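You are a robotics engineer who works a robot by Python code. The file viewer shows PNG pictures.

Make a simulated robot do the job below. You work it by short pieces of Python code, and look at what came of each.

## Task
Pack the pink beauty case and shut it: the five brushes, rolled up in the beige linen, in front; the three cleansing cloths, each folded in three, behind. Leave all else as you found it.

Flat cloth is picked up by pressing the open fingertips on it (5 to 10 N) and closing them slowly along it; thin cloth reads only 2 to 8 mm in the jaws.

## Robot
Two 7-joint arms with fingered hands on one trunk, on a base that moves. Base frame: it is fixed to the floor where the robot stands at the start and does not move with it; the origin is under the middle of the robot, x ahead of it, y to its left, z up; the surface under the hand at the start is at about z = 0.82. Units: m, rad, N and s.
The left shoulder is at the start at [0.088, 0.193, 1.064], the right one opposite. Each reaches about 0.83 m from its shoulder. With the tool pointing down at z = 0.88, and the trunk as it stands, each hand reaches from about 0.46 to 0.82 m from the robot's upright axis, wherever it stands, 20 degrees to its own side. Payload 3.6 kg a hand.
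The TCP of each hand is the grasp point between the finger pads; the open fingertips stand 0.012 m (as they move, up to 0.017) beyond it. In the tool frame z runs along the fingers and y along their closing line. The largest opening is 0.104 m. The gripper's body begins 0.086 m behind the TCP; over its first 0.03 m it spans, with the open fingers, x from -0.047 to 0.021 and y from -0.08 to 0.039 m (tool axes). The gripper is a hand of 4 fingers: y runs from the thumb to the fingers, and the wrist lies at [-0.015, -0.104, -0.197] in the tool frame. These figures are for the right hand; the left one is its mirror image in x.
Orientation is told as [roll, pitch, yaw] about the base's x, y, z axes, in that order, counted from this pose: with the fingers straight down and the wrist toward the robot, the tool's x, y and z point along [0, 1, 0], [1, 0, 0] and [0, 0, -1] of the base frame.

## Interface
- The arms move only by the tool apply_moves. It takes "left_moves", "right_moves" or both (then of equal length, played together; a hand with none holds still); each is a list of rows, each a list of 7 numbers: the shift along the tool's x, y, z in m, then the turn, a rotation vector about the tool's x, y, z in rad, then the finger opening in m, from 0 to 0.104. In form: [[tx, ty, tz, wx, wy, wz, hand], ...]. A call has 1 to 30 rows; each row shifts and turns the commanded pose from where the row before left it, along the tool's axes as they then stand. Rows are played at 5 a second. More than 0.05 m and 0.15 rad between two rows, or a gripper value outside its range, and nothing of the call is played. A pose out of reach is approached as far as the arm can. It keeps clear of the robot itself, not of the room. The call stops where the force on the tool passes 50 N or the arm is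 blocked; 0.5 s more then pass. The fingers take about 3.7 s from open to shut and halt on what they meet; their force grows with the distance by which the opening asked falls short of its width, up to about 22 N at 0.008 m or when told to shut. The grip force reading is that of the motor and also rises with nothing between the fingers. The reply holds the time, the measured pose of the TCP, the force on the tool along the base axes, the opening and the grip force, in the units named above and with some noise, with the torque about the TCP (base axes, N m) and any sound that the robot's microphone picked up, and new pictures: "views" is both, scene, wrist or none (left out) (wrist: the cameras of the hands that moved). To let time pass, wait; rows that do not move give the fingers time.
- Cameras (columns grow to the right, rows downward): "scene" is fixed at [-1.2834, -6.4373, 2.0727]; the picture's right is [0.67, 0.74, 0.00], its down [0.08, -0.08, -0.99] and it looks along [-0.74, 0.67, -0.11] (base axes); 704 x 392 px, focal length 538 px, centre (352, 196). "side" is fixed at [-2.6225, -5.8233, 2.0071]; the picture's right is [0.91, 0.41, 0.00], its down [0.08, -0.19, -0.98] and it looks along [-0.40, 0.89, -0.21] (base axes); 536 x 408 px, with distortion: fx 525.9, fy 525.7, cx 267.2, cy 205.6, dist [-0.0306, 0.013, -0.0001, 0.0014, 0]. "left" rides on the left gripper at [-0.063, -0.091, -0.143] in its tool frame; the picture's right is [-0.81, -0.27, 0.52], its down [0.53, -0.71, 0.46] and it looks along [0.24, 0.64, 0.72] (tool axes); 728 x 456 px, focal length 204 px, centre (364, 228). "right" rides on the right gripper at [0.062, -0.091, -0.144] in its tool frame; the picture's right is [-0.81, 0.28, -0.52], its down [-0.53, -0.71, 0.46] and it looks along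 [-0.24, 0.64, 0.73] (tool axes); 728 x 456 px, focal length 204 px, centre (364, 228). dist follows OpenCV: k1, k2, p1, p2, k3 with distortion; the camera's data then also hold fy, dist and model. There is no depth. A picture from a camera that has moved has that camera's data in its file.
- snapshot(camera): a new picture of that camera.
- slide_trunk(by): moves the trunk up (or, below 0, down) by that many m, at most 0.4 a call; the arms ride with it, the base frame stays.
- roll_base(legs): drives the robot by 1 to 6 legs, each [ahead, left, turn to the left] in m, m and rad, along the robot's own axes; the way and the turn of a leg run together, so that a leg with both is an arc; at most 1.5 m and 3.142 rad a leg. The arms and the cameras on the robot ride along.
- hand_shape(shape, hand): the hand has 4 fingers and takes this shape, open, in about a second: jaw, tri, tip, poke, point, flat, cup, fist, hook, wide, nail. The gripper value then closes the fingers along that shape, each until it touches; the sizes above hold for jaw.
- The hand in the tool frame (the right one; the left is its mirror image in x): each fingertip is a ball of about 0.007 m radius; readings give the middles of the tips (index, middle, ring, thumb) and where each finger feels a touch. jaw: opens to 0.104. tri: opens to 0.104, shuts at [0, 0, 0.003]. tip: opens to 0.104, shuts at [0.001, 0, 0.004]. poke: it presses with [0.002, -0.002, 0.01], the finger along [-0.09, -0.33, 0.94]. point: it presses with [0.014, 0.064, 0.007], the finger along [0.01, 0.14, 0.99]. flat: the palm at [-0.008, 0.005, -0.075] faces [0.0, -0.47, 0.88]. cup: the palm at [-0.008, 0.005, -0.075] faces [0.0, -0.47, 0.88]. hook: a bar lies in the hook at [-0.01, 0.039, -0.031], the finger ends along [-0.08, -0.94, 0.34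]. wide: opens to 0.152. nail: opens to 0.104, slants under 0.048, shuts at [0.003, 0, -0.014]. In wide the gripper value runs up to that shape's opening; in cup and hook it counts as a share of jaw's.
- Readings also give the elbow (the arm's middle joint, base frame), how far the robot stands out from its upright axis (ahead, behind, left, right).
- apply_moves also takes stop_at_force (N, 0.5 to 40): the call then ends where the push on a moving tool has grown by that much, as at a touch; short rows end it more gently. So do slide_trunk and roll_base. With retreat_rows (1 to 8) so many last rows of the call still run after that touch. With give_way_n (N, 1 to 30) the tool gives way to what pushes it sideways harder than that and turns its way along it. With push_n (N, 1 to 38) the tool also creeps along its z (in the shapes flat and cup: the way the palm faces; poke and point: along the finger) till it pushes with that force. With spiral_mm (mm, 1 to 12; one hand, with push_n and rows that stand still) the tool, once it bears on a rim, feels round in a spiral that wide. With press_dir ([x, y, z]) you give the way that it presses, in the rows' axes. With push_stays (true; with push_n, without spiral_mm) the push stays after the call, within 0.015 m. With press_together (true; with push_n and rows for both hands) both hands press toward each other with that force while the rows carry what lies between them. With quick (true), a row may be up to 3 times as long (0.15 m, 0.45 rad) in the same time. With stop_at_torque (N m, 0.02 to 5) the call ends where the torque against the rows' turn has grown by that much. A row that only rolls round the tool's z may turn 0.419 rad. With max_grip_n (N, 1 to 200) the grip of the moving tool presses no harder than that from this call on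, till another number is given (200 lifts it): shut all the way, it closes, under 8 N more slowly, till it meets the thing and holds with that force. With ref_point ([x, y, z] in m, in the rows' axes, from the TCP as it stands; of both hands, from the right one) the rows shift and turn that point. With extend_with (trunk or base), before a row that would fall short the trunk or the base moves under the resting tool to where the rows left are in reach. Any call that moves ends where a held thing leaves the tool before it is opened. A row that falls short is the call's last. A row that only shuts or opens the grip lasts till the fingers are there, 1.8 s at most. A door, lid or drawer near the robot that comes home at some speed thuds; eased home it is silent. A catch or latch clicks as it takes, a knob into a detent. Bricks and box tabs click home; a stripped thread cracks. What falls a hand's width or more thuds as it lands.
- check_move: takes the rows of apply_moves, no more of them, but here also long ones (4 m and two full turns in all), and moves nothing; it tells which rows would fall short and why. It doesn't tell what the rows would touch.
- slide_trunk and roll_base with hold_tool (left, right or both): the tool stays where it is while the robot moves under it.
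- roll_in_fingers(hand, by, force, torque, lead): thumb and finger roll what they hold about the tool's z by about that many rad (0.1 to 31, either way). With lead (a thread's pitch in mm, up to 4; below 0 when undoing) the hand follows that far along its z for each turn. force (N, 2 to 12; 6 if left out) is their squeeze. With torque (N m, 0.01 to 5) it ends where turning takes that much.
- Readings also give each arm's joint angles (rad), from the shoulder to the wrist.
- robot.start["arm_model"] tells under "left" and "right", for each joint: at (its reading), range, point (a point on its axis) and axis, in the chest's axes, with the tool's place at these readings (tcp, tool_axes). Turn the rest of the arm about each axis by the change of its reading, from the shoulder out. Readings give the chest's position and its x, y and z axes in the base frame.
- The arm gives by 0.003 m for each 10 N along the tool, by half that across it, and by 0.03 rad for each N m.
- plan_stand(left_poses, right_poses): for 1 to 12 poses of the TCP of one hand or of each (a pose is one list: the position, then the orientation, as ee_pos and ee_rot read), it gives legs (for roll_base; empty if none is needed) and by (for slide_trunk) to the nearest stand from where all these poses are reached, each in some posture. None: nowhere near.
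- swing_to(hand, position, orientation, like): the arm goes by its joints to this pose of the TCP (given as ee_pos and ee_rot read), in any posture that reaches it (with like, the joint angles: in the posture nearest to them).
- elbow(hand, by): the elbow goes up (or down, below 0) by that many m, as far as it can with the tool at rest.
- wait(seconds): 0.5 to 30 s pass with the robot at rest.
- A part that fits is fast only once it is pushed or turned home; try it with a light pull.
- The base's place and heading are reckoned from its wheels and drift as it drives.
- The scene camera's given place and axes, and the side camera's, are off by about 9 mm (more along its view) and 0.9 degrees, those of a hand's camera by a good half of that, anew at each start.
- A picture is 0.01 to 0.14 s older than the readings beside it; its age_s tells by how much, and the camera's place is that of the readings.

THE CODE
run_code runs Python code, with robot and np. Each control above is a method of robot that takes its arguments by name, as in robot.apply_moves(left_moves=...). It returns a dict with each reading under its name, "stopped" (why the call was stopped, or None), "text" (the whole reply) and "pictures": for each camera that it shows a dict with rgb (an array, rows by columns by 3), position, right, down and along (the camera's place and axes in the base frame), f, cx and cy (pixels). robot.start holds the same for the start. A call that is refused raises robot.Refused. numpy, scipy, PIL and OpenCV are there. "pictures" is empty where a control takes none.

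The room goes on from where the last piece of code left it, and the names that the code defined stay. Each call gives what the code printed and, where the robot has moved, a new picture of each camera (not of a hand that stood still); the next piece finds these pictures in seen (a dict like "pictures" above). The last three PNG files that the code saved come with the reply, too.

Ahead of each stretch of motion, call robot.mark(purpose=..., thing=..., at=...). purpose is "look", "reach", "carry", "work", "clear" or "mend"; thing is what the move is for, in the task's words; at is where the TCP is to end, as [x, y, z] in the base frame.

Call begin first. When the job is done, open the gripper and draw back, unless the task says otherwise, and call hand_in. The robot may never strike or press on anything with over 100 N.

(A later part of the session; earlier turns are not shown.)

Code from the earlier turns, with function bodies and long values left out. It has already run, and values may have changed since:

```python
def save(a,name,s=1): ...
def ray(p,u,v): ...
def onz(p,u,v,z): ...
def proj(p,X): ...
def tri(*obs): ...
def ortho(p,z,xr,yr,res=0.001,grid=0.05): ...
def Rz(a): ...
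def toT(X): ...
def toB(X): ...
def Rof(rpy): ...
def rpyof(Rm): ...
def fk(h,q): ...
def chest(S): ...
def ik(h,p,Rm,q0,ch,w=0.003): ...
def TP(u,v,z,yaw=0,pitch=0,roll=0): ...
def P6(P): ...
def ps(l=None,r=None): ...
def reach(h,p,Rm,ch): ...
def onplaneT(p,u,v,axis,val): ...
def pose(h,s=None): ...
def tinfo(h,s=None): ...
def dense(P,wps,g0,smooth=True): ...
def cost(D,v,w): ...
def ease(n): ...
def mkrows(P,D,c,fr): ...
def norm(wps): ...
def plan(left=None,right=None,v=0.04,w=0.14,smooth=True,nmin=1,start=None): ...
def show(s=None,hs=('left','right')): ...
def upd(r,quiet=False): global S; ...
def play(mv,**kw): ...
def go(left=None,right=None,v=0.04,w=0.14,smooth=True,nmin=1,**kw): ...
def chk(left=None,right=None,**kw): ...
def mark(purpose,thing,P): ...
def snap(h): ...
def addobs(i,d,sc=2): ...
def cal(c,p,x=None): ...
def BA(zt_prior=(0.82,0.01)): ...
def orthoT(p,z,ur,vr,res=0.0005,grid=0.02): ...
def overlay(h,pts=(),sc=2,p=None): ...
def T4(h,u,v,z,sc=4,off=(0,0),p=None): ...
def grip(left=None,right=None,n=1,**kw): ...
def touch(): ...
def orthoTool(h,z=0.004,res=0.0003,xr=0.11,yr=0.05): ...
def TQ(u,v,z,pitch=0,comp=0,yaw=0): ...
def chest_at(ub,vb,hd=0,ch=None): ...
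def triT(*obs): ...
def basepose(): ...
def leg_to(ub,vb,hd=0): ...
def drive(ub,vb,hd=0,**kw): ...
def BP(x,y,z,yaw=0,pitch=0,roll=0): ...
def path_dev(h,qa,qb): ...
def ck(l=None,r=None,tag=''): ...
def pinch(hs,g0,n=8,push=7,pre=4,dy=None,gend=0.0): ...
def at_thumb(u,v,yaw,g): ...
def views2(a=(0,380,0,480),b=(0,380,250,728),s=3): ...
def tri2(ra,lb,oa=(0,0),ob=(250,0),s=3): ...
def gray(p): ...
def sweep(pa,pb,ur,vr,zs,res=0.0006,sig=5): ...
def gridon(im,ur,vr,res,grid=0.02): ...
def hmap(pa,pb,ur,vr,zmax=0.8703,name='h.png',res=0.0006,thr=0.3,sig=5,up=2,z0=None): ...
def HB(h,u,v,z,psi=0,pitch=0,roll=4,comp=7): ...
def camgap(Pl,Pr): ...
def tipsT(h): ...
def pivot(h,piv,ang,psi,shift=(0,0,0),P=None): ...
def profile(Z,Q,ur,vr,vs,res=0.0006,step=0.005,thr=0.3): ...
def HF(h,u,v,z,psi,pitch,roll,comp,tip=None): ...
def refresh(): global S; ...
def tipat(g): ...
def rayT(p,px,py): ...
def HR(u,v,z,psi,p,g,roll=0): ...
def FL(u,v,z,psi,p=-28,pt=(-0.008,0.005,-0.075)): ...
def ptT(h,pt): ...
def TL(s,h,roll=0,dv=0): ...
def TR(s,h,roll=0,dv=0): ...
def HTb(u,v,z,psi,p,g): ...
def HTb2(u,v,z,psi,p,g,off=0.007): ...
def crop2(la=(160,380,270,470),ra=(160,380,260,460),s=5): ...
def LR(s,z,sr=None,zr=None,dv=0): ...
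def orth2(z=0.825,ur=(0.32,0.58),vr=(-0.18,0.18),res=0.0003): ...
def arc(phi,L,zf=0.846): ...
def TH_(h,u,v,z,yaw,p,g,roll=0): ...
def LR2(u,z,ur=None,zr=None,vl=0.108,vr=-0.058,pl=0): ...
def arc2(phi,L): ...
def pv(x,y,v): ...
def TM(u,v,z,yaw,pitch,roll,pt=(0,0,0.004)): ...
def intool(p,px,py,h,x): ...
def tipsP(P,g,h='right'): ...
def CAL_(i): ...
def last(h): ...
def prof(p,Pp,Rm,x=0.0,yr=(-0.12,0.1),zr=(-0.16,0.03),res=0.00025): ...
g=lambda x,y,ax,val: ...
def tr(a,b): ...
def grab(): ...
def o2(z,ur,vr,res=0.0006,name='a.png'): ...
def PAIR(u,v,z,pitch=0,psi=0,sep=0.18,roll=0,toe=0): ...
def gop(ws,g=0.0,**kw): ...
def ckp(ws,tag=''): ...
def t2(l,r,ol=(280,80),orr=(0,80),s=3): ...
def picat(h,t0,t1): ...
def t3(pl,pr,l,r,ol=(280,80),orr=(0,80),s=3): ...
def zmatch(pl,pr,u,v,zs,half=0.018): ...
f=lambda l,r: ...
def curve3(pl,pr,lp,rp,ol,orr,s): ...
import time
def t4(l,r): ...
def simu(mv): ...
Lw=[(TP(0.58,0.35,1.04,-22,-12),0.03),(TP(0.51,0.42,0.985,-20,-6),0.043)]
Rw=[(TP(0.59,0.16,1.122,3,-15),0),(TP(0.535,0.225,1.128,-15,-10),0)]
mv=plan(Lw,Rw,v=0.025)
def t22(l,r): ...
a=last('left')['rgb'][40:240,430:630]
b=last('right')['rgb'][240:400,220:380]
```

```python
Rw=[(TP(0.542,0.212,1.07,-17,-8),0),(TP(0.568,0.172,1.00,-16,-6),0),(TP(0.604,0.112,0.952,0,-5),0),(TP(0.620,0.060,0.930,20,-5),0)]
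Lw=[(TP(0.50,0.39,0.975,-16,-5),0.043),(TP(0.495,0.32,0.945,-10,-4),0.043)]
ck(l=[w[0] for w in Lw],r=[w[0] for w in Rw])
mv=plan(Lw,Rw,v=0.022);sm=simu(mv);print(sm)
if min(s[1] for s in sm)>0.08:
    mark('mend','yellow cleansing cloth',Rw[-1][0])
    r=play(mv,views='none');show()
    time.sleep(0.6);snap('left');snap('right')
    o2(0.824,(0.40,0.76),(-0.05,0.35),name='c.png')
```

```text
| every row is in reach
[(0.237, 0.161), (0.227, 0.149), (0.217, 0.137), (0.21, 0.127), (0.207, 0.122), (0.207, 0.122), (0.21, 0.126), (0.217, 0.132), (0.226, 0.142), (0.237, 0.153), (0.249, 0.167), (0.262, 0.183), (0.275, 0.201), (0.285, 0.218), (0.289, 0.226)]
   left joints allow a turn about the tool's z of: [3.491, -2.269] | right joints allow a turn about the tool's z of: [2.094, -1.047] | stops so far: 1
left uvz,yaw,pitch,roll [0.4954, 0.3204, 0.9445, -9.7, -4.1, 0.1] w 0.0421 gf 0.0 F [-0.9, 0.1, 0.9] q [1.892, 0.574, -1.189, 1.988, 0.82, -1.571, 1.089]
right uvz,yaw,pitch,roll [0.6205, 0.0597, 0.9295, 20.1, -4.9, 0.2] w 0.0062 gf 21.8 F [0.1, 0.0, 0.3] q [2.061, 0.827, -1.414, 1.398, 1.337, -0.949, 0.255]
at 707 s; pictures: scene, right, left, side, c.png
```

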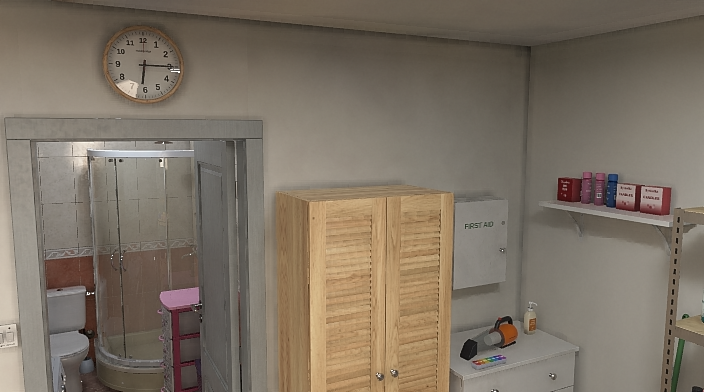

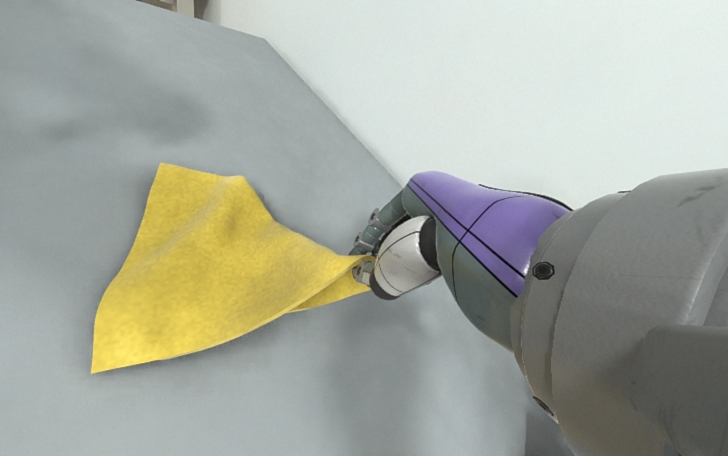

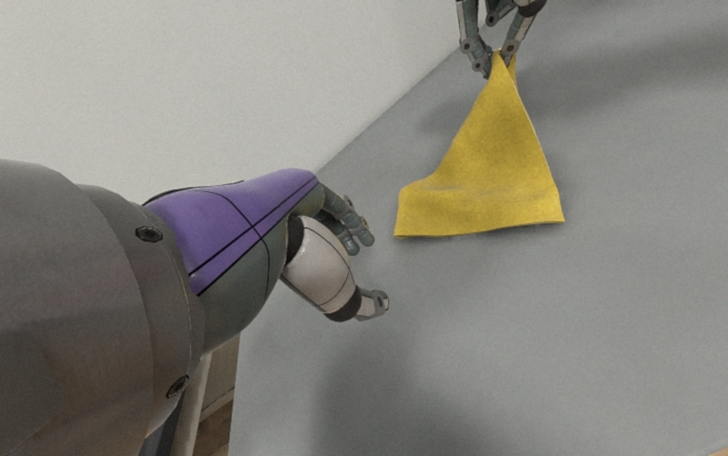

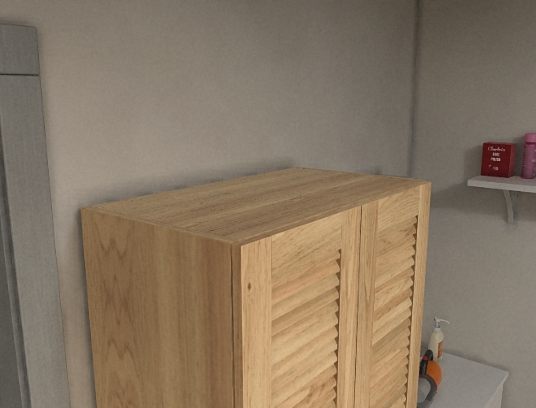

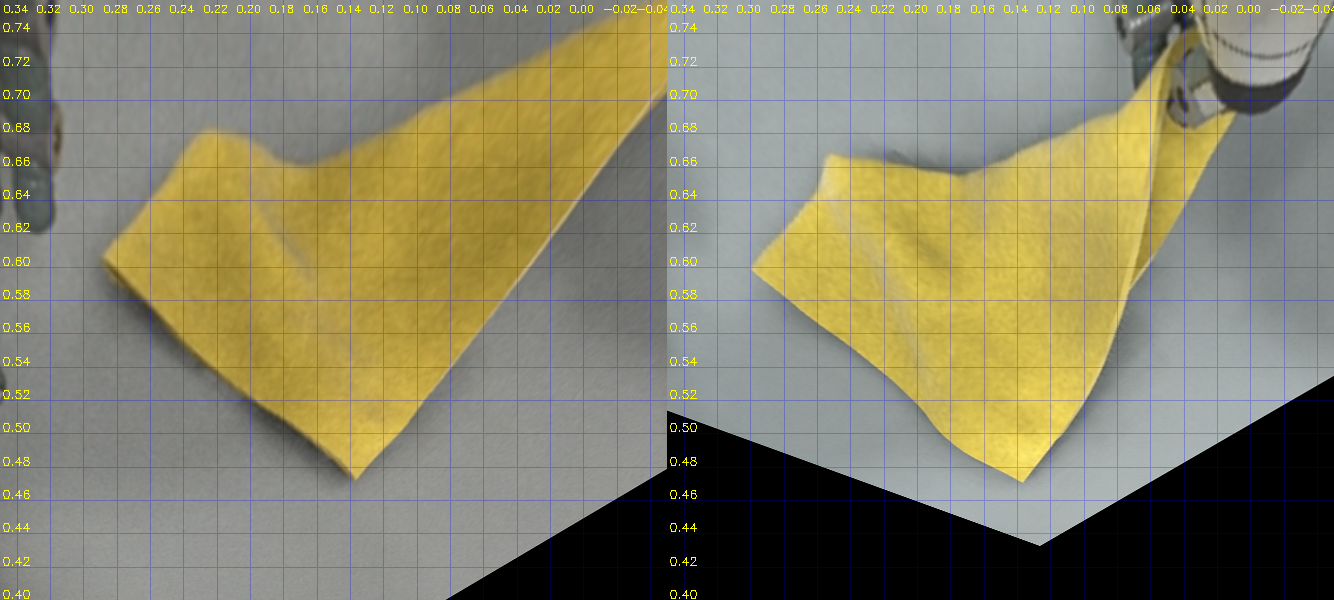

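```python
A=TP(0.510,0.1405,0.8375,2,-1.2)
Lw=[(TP(0.503,0.205,0.900,-3,-3),0.043),(TP(0.509,0.147,0.862,2,-1.5),0.043),(A,0.043)]
Rw=[(TP(0.612,0.064,0.922,24,-5),0)]
ck(l=[w[0] for w in Lw],r=[w[0] for w in Rw])
mv=plan(Lw,Rw,v=0.035);sm=simu(mv);print(sm)
if min(s[1] for s in sm)>0.08:
    mark('reach','yellow cleansing cloth',A)
    r=play(mv,views='wrist');show();touch();print(tipsT('left'))
    crop2((80,456,280,728),(80,456,0,448),3)
```

```text
| every row is in reach
[(0.277, 0.213), (0.252, 0.186), (0.222, 0.156), (0.194, 0.128), (0.169, 0.106), (0.15, 0.094), (0.148, 0.101), (0.153, 0.108)]
   left joints allow a turn about the tool's z of: [2.094, -0.873] | right joints allow a turn about the tool's z of: [2.269, -1.047] | stops so far: 1
left uvz,yaw,pitch,roll [0.5093, 0.14, 0.8384, 2.1, -1.2, -0.1] w 0.0421 gf 0.0 F [-0.1, 0.4, 1.8] q [1.881, -0.037, -1.489, 1.381, 0.644, -1.522, 1.447]
right uvz,yaw,pitch,roll [0.6114, 0.0639, 0.9222, 24.0, -4.9, -0.1] w 0.0062 gf 21.5 F [0.6, -0.0, 0.2] q [2.04, 0.846, -1.407, 1.426, 1.37, -0.932, 0.185]
left touch None tips [[-0.0086, 0.0287, 0.0035], [0.0096, 0.0278, 0.0036], [0.0252, -0.0074, -0.0556], [0.0, -0.03, 0.0035]]
right touch None tips [[0.0075, 0.0078, 0.0033], [-0.0094, 0.0079, 0.0023], [-0.0244, -0.0039, -0.0646], [-0.0007, -0.0017, 0.0002]]
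[[0.5384 0.1325 0.8355]
 [0.5368 0.1506 0.8354]
 [0.4998 0.165  0.8938]
 [0.4794 0.1389 0.8343]]
at 709 s; pictures: scene, right, left, side, a.png, b.png
```

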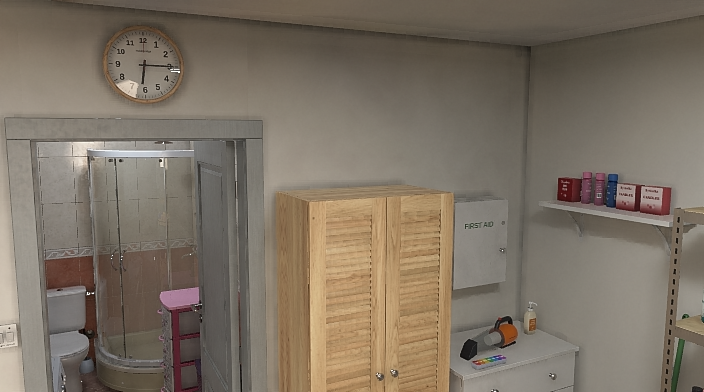

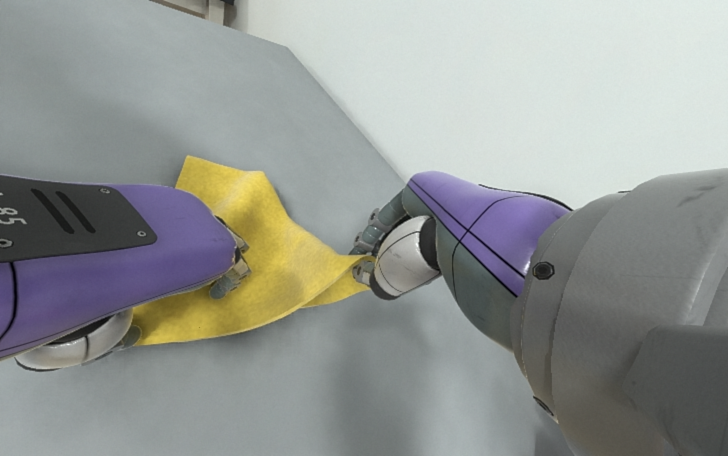

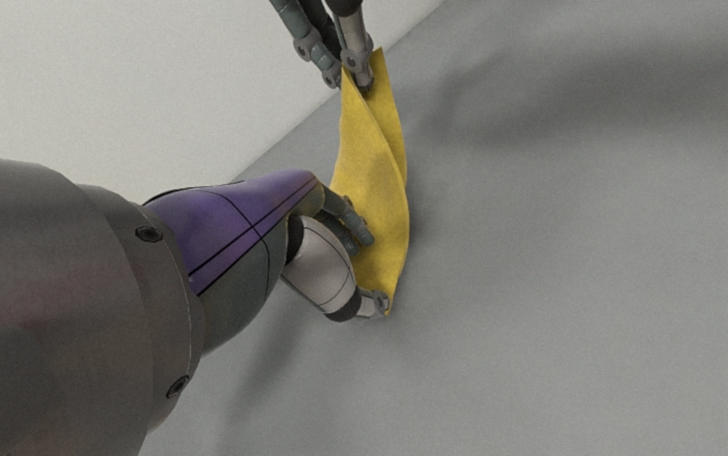

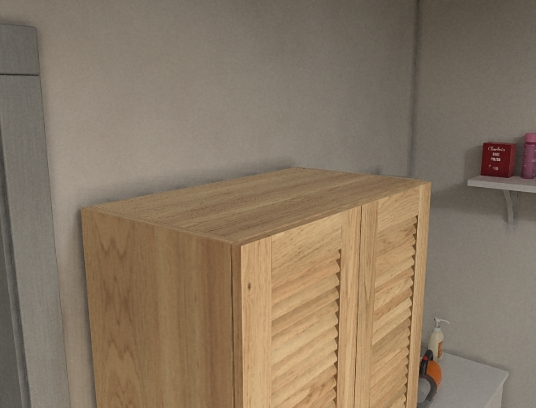

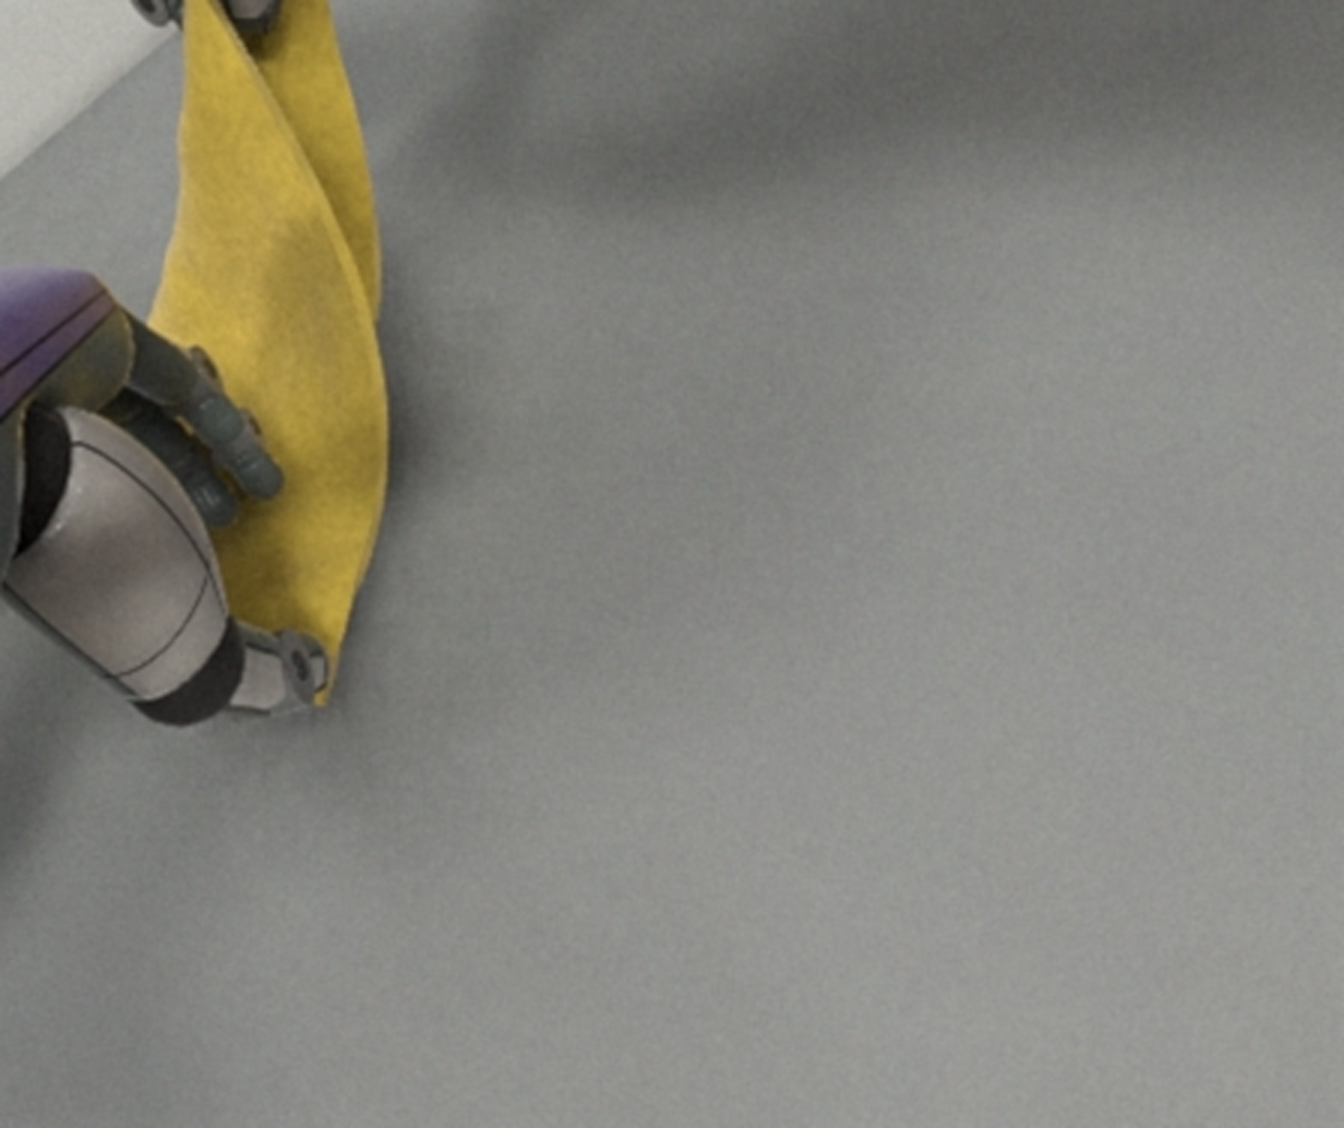

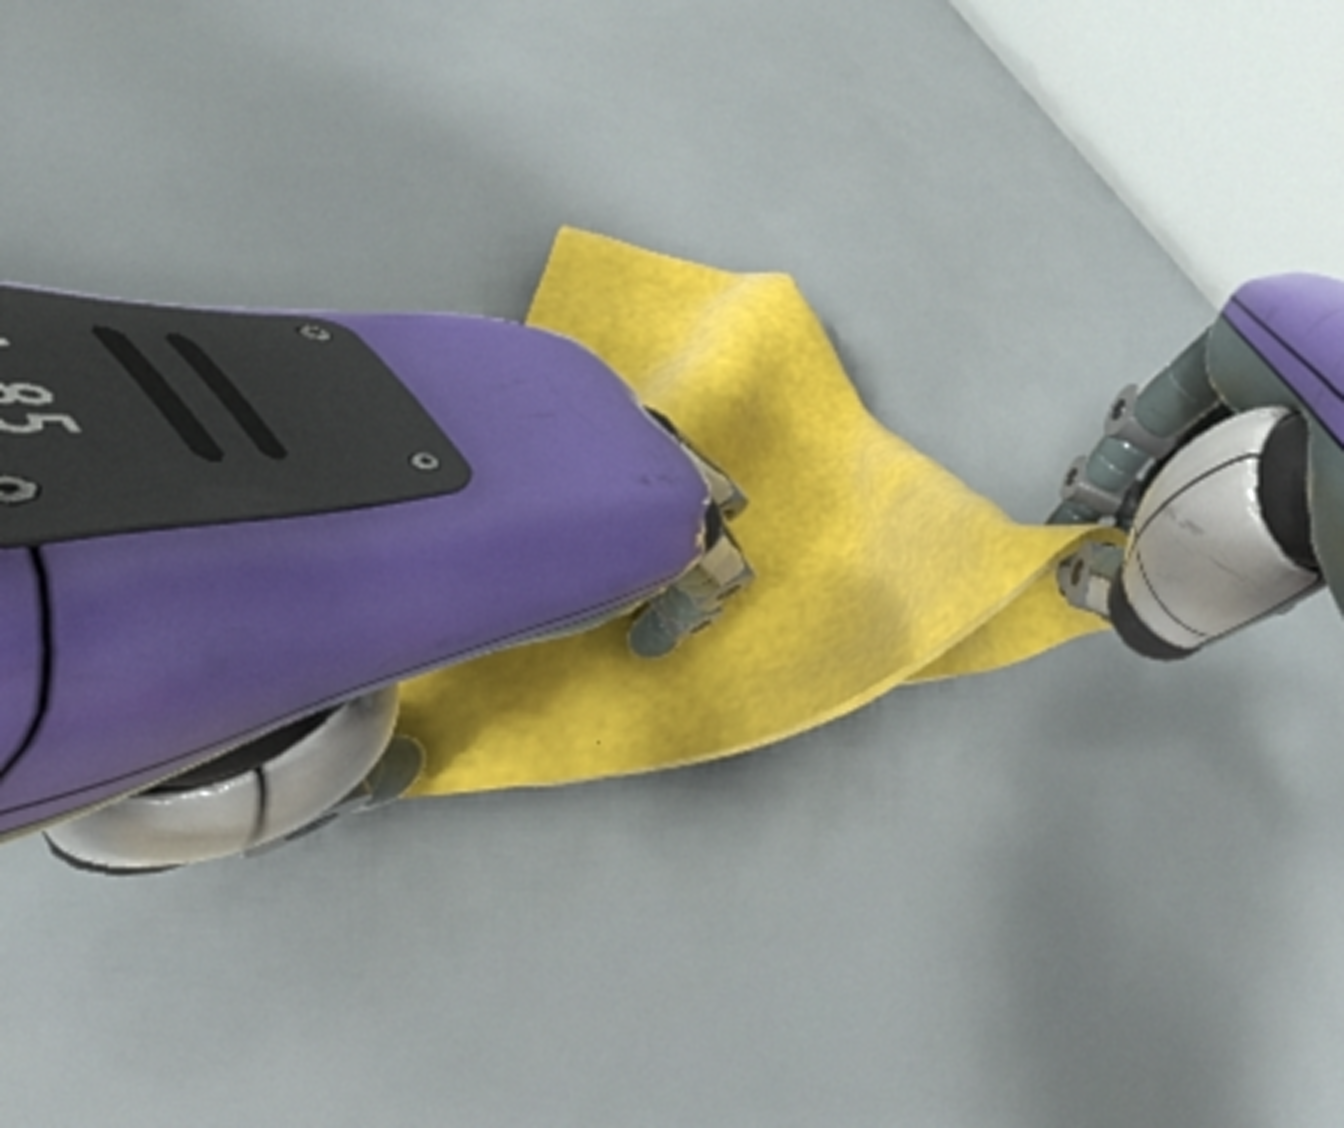

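```python
mark('work','yellow cleansing cloth',TP(0.518,0.141,0.833))
r=pinch(('left',),0.043,n=8,push=6.5,pre=4,dy=0.008);show();touch()
snap('right')
a=last('left')['rgb'][190:340,290:440];b=last('right')['rgb'][230:380,130:280]
save(a,'a.png',6);save(b,'b.png',6)
```

```text
left joints allow a turn about the tool's z of: [1.92, -0.698] | stops so far: 1
left uvz,yaw,pitch,roll [0.5169, 0.1398, 0.8353, 1.9, -1.2, -0.2] w 0.0094 gf 21.9 F [-0.8, 0.1, 6.9] q [1.876, -0.044, -1.485, 1.344, 0.639, -1.496, 1.424]
right uvz,yaw,pitch,roll [0.6112, 0.0639, 0.9225, 24.0, -4.9, -0.1] w 0.0062 gf 22.0 F [0.3, -0.0, 0.3] q [2.04, 0.846, -1.407, 1.426, 1.37, -0.932, 0.185]
left touch None tips [[-0.0082, 0.0096, 0.0029], [0.0091, 0.0104, 0.002], [0.025, -0.0043, -0.0654], [-0.0009, -0.0066, 0.0012]]
right touch None tips [[0.0075, 0.0078, 0.0033], [-0.0094, 0.0079, 0.0023], [-0.0244, -0.0039, -0.0646], [-0.0007, -0.0017, 0.0002]]
at 713 s; pictures: scene, left, side, a.png, b.png
```

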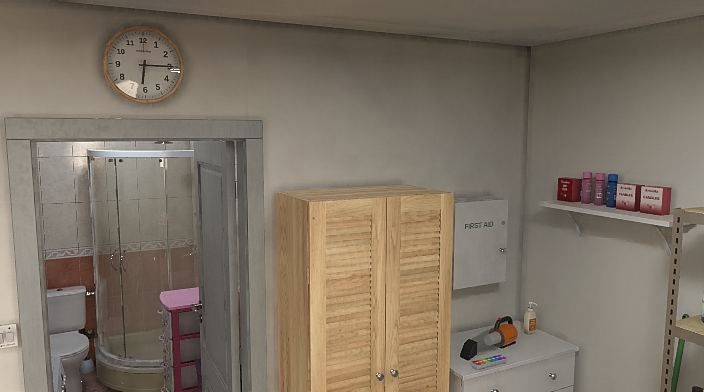

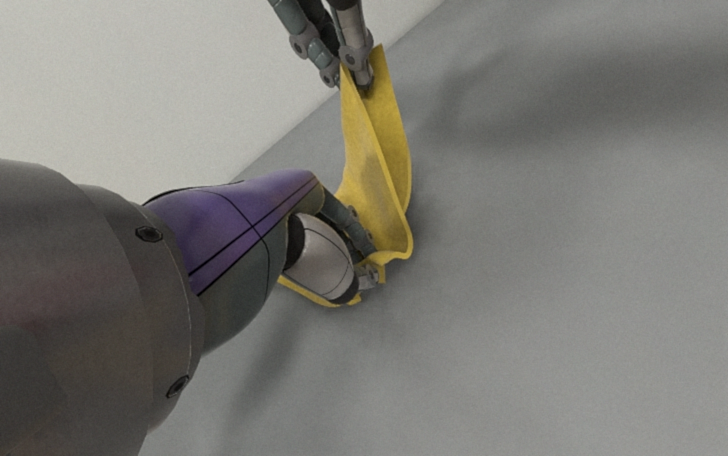

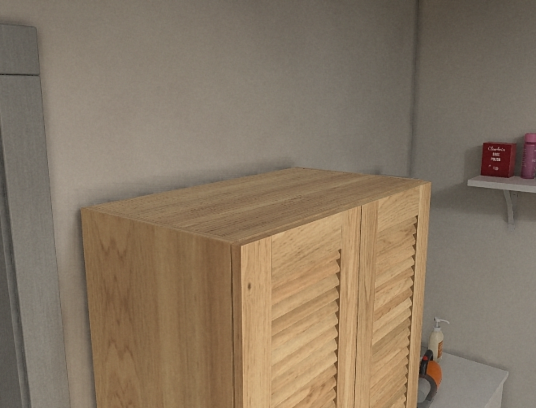

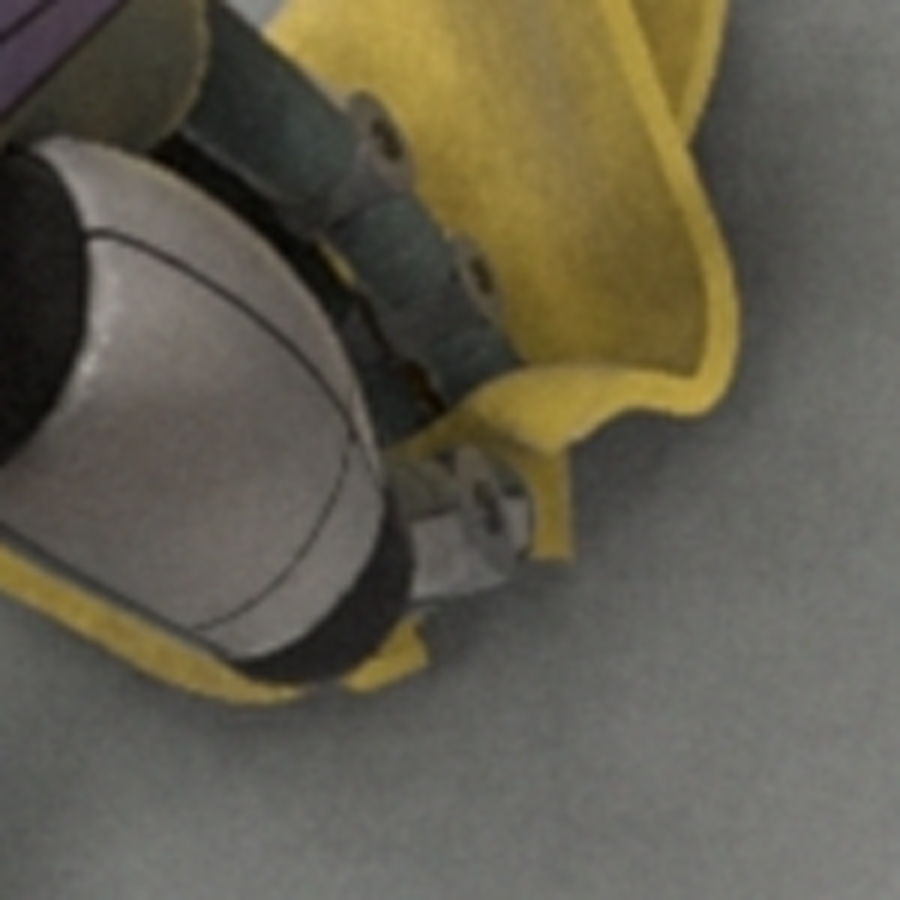

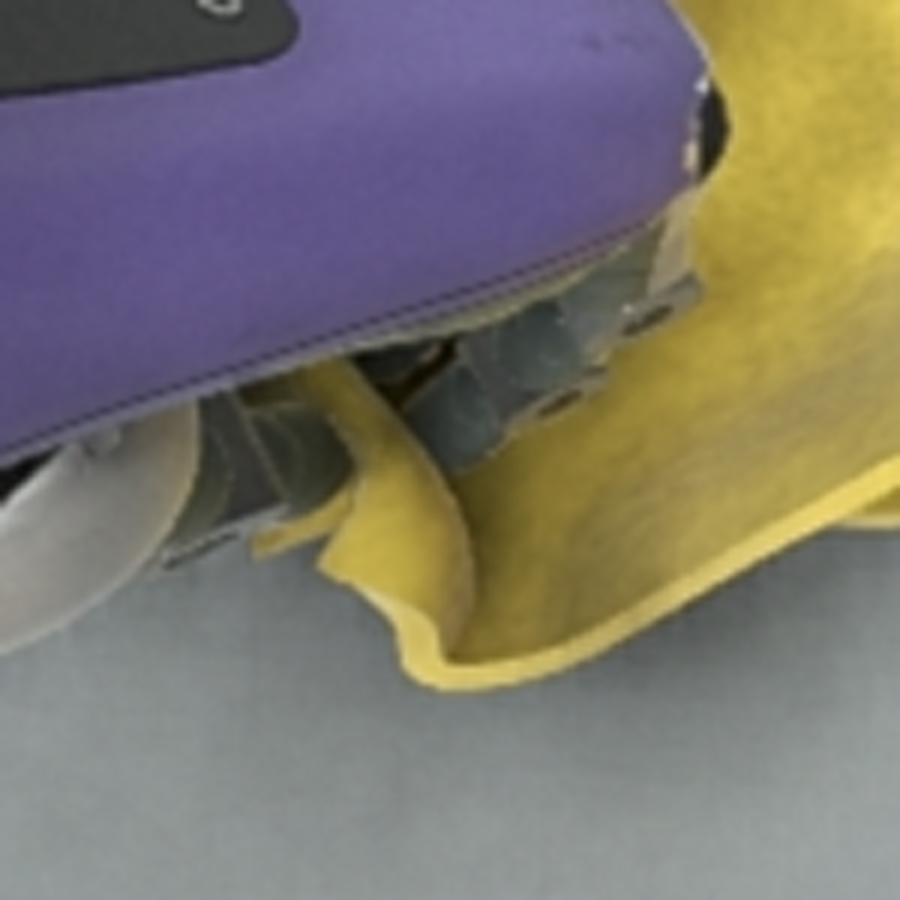

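```python
ws=[(TP(0.538,0.160,0.885,-5,-3),TP(0.603,0.066,0.938,24,-6)),
    (TP(0.578,0.205,0.970,-15,-9),TP(0.603,0.086,1.000,23,-10)),
    (TP(0.635,0.250,1.066,-20,-18),TP(0.628,0.122,1.088,20,-18))]
ckp(ws)
mv=plan([(w[0],0) for w in ws],[(w[1],0) for w in ws],v=0.022)
sm=simu(mv);print(sm)
if min(s[1] for s in sm)>0.06:
    mark('carry','yellow cleansing cloth',ws[-1][0])
    r=play(mv,views='wrist');show();touch()
    time.sleep(0.8);snap('left');snap('right')
    crop2((80,456,280,728),(80,456,0,448),3)
```

```text
| every row is in reach
[(0.145, 0.1), (0.138, 0.091), (0.134, 0.084), (0.13, 0.08), (0.128, 0.078), (0.126, 0.078), (0.125, 0.079), (0.125, 0.082), (0.125, 0.084), (0.126, 0.087), (0.126, 0.091), (0.127, 0.094), (0.129, 0.098), (0.13, 0.101), (0.13, 0.103)]
   left joints allow a turn about the tool's z of: [1.222, -1.396] | right joints allow a turn about the tool's z of: [2.094, -1.222] | stops so far: 1
left uvz,yaw,pitch,roll [0.6367, 0.2506, 1.0623, -20.0, -17.6, 0.1] w 0.0039 gf 21.7 F [-0.5, 0.3, 0.5] q [2.154, 0.304, -1.222, 1.351, 0.906, -1.171, 0.712]
right uvz,yaw,pitch,roll [0.6285, 0.1218, 1.0871, 19.9, -17.9, -0.2] w 0.0062 gf 21.6 F [0.5, 0.1, 0.1] q [2.251, 0.759, -1.307, 1.489, 1.25, -1.035, 0.438]
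left touch None tips [[-0.01, 0.01, 0.0048], [0.0102, 0.0085, 0.0035], [0.025, -0.0053, -0.0668], [-0.0018, -0.0062, 0.002]]
right touch None tips [[0.0075, 0.0078, 0.0033], [-0.0094, 0.0079, 0.0023], [-0.0244, -0.0039, -0.0646], [-0.0007, -0.0017, 0.0002]]
at 717 s; pictures: scene, right, left, side, a.png, b.png
```

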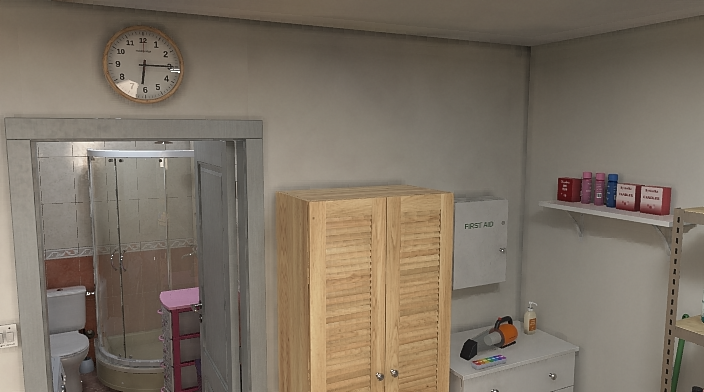

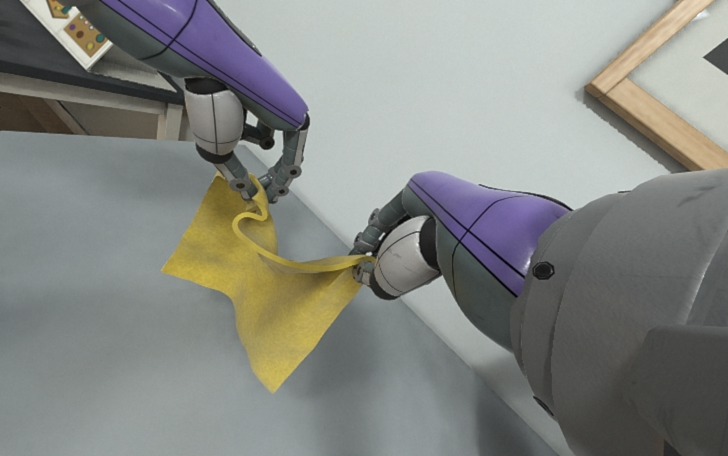

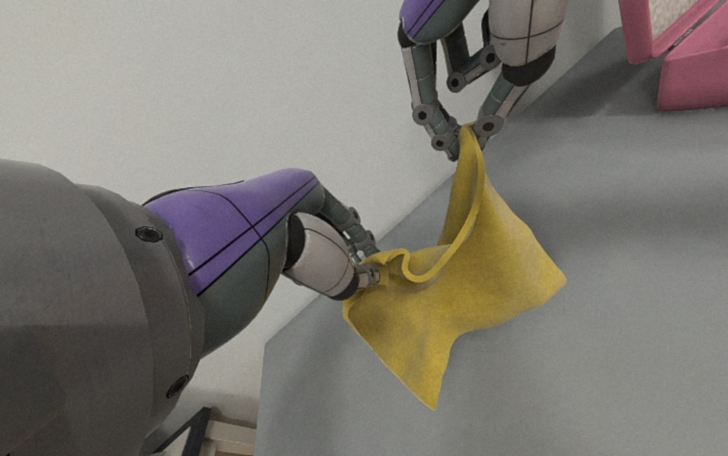

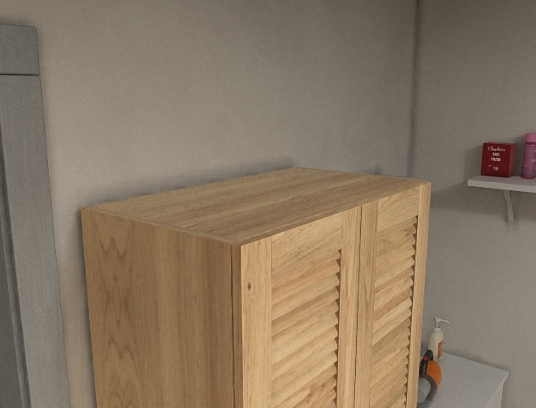

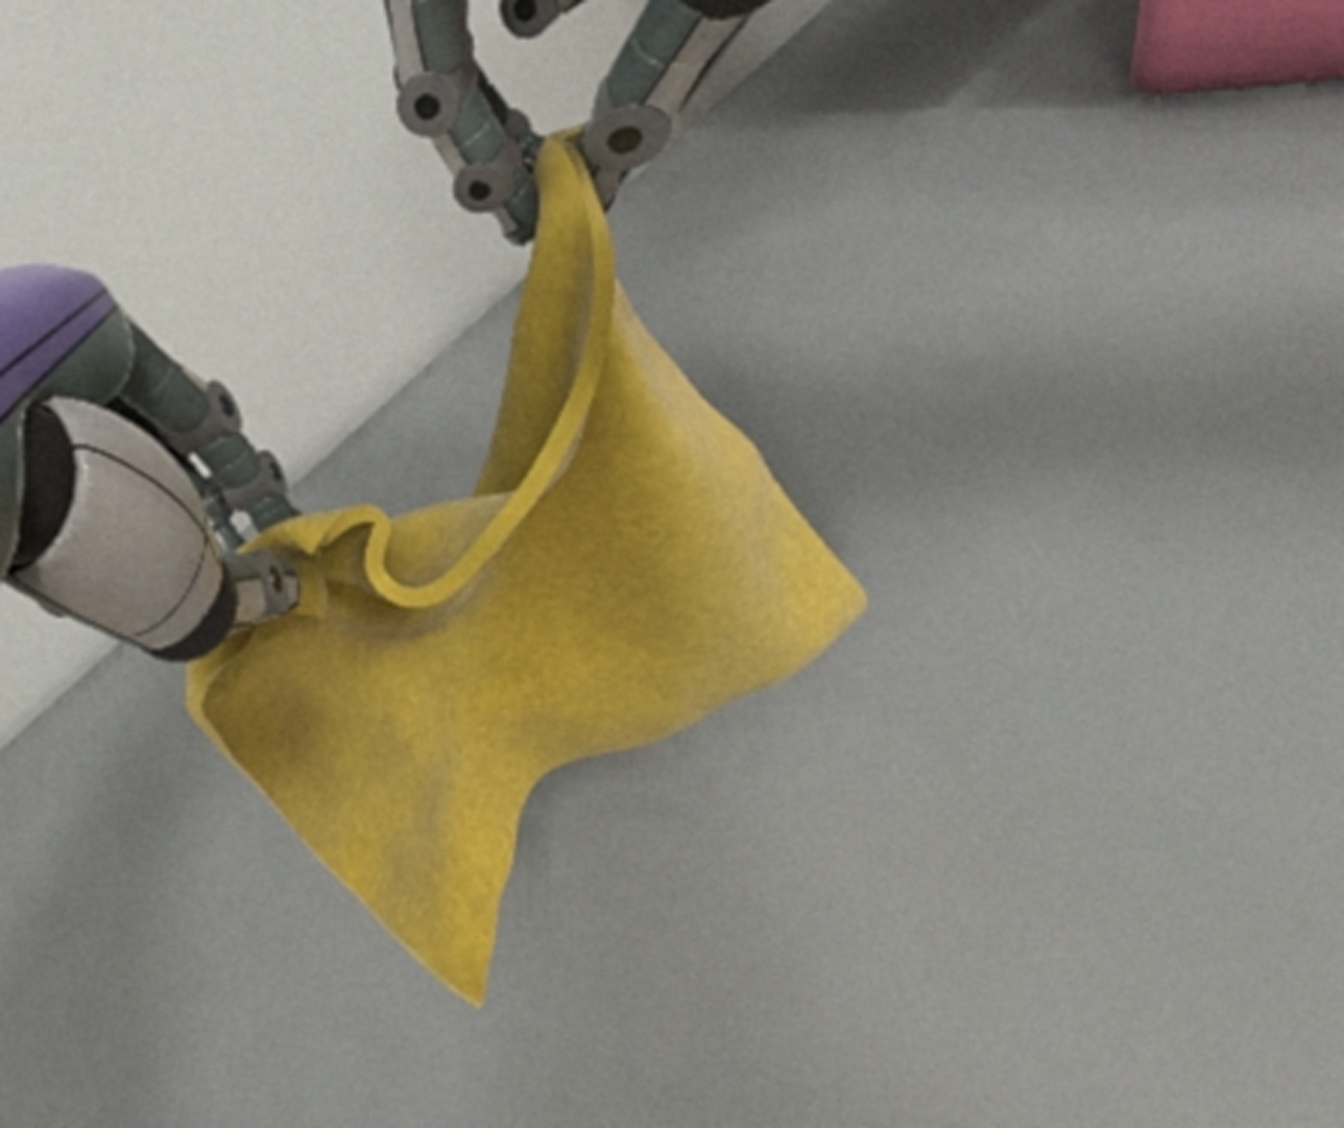

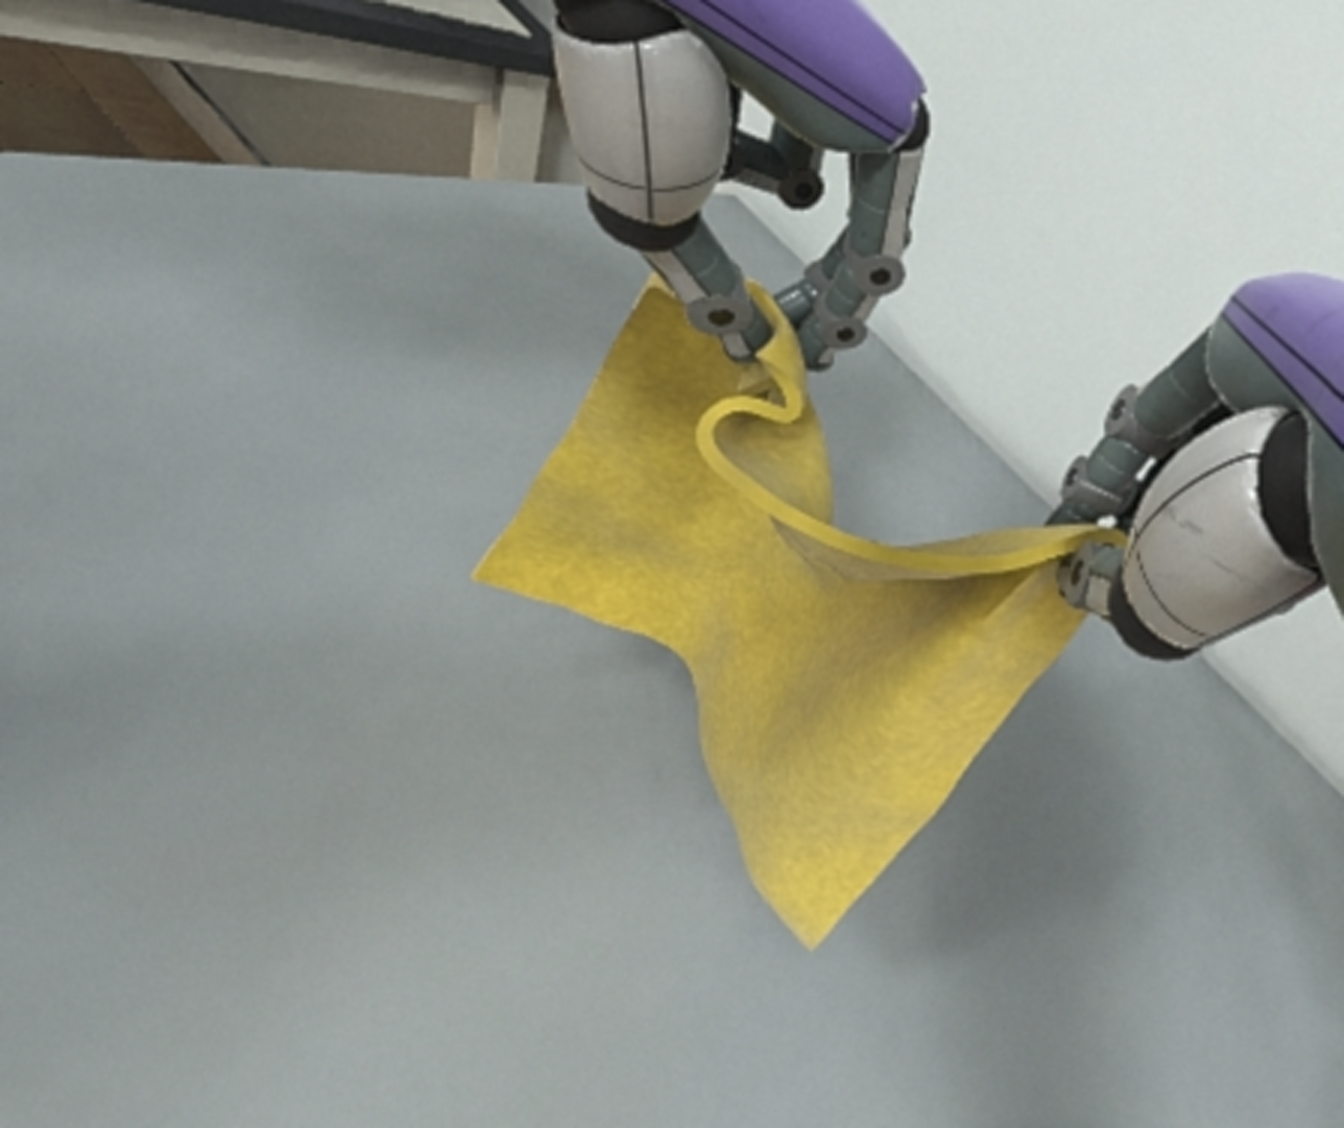

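```python
print('C3',t2((480,1003),(474,577)))
print('C1',t2((865,598),(813,950)))
print('mid',t2((535,780),(690,665)))
print('left shoulder',t2((195,705),(652,283)))
print('E2 loop',t2((415,600),(706,438)))
```

```text
C3 ([0.5952, 0.3025, 0.8787], 0.0017)
C1 ([0.5944, 0.0885, 0.8749], 0.0021)
mid ([0.6573, 0.2305, 0.8247], 0.0002)
left shoulder ([0.6272, 0.288, 1.0483], 0.0001)
E2 loop ([0.5994, 0.2244, 1.0483], 0.0008)
at 717 s; pictures: none, as the robot has not moved
```

```python
def LR(ur,zr,du,dz,sv,yl,yr,pl,pr,vc=0.20):
    return (TP(ur+du,vc+sv/2,zr-dz,yl,pl),TP(ur,vc-sv/2,zr,yr,pr))
ws=[LR(0.685,1.066,0.006,0.027,0.134,-20,20,-24,-24,0.192),
    LR(0.700,1.036,0.006,0.028,0.136,-20,20,-25,-25,0.196),
    LR(0.640,1.020,0.010,0.027,0.137,-22,21,-20,-22),
    LR(0.570,0.978,0.017,0.021,0.138,-26,23,-14,-22),
    LR(0.505,0.917,0.024,0.015,0.141,-31,26,-8,-24),
    LR(0.460,0.864,0.029,0.008,0.147,-35,28,-3,-26),
    LR(0.440,0.845,0.031,0.005,0.153,-37,28,-1.5,-26)]
ckp(ws)
mv=plan([(w[0],0) for w in ws],[(w[1],0) for w in ws],v=0.02)
sm=simu(mv);print(len(sm),sm)
```

```text
| every row is in reach
23 [(0.132, 0.105), (0.133, 0.108), (0.135, 0.111), (0.136, 0.115), (0.136, 0.117), (0.137, 0.119), (0.139, 0.122), (0.14, 0.123), (0.14, 0.124), (0.14, 0.127), (0.14, 0.13), (0.141, 0.133), (0.141, 0.137), (0.141, 0.142), (0.142, 0.147), (0.143, 0.153), (0.144, 0.159), (0.145, 0.165), (0.146, 0.171), (0.148, 0.178), (0.151, 0.185), (0.154, 0.191), (0.156, 0.194)]
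at 719 s; pictures: scene, side
```

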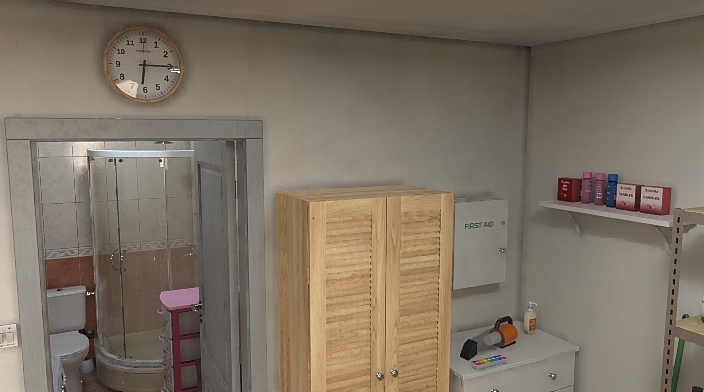

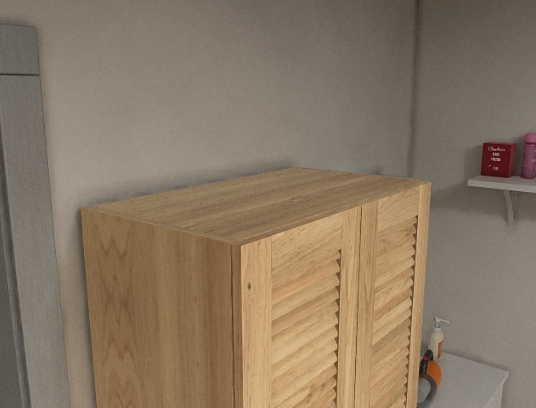

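```python
mark('work','yellow cleansing cloth',ws[-1][0])
r=gop(ws[:3]+[LR(0.605,1.003,0.013,0.024,0.1375,-24,22,-17,-22)],v=0.02,views='wrist');show()
snap('left');snap('right')
crop2((80,456,280,728),(80,456,0,448),3)
```

```text
left joints allow a turn about the tool's z of: [1.396, -1.92] | right joints allow a turn about the tool's z of: [2.793, -1.92] | stops so far: 1
left uvz,yaw,pitch,roll [0.6176, 0.2681, 0.9795, -23.9, -17.1, 0.1] w 0.0035 gf 22.0 F [-0.4, 0.5, 0.5] q [2.0, 0.435, -1.278, 1.531, 0.836, -1.056, 0.744]
right uvz,yaw,pitch,roll [0.6046, 0.1314, 1.0034, 22.0, -22.5, 0.1] w 0.0062 gf 22.1 F [0.7, 0.2, 0.4] q [2.066, 0.894, -1.354, 1.742, 1.018, -0.826, 0.63]
at 722 s; pictures: scene, right, left, side, a.png, b.png
```

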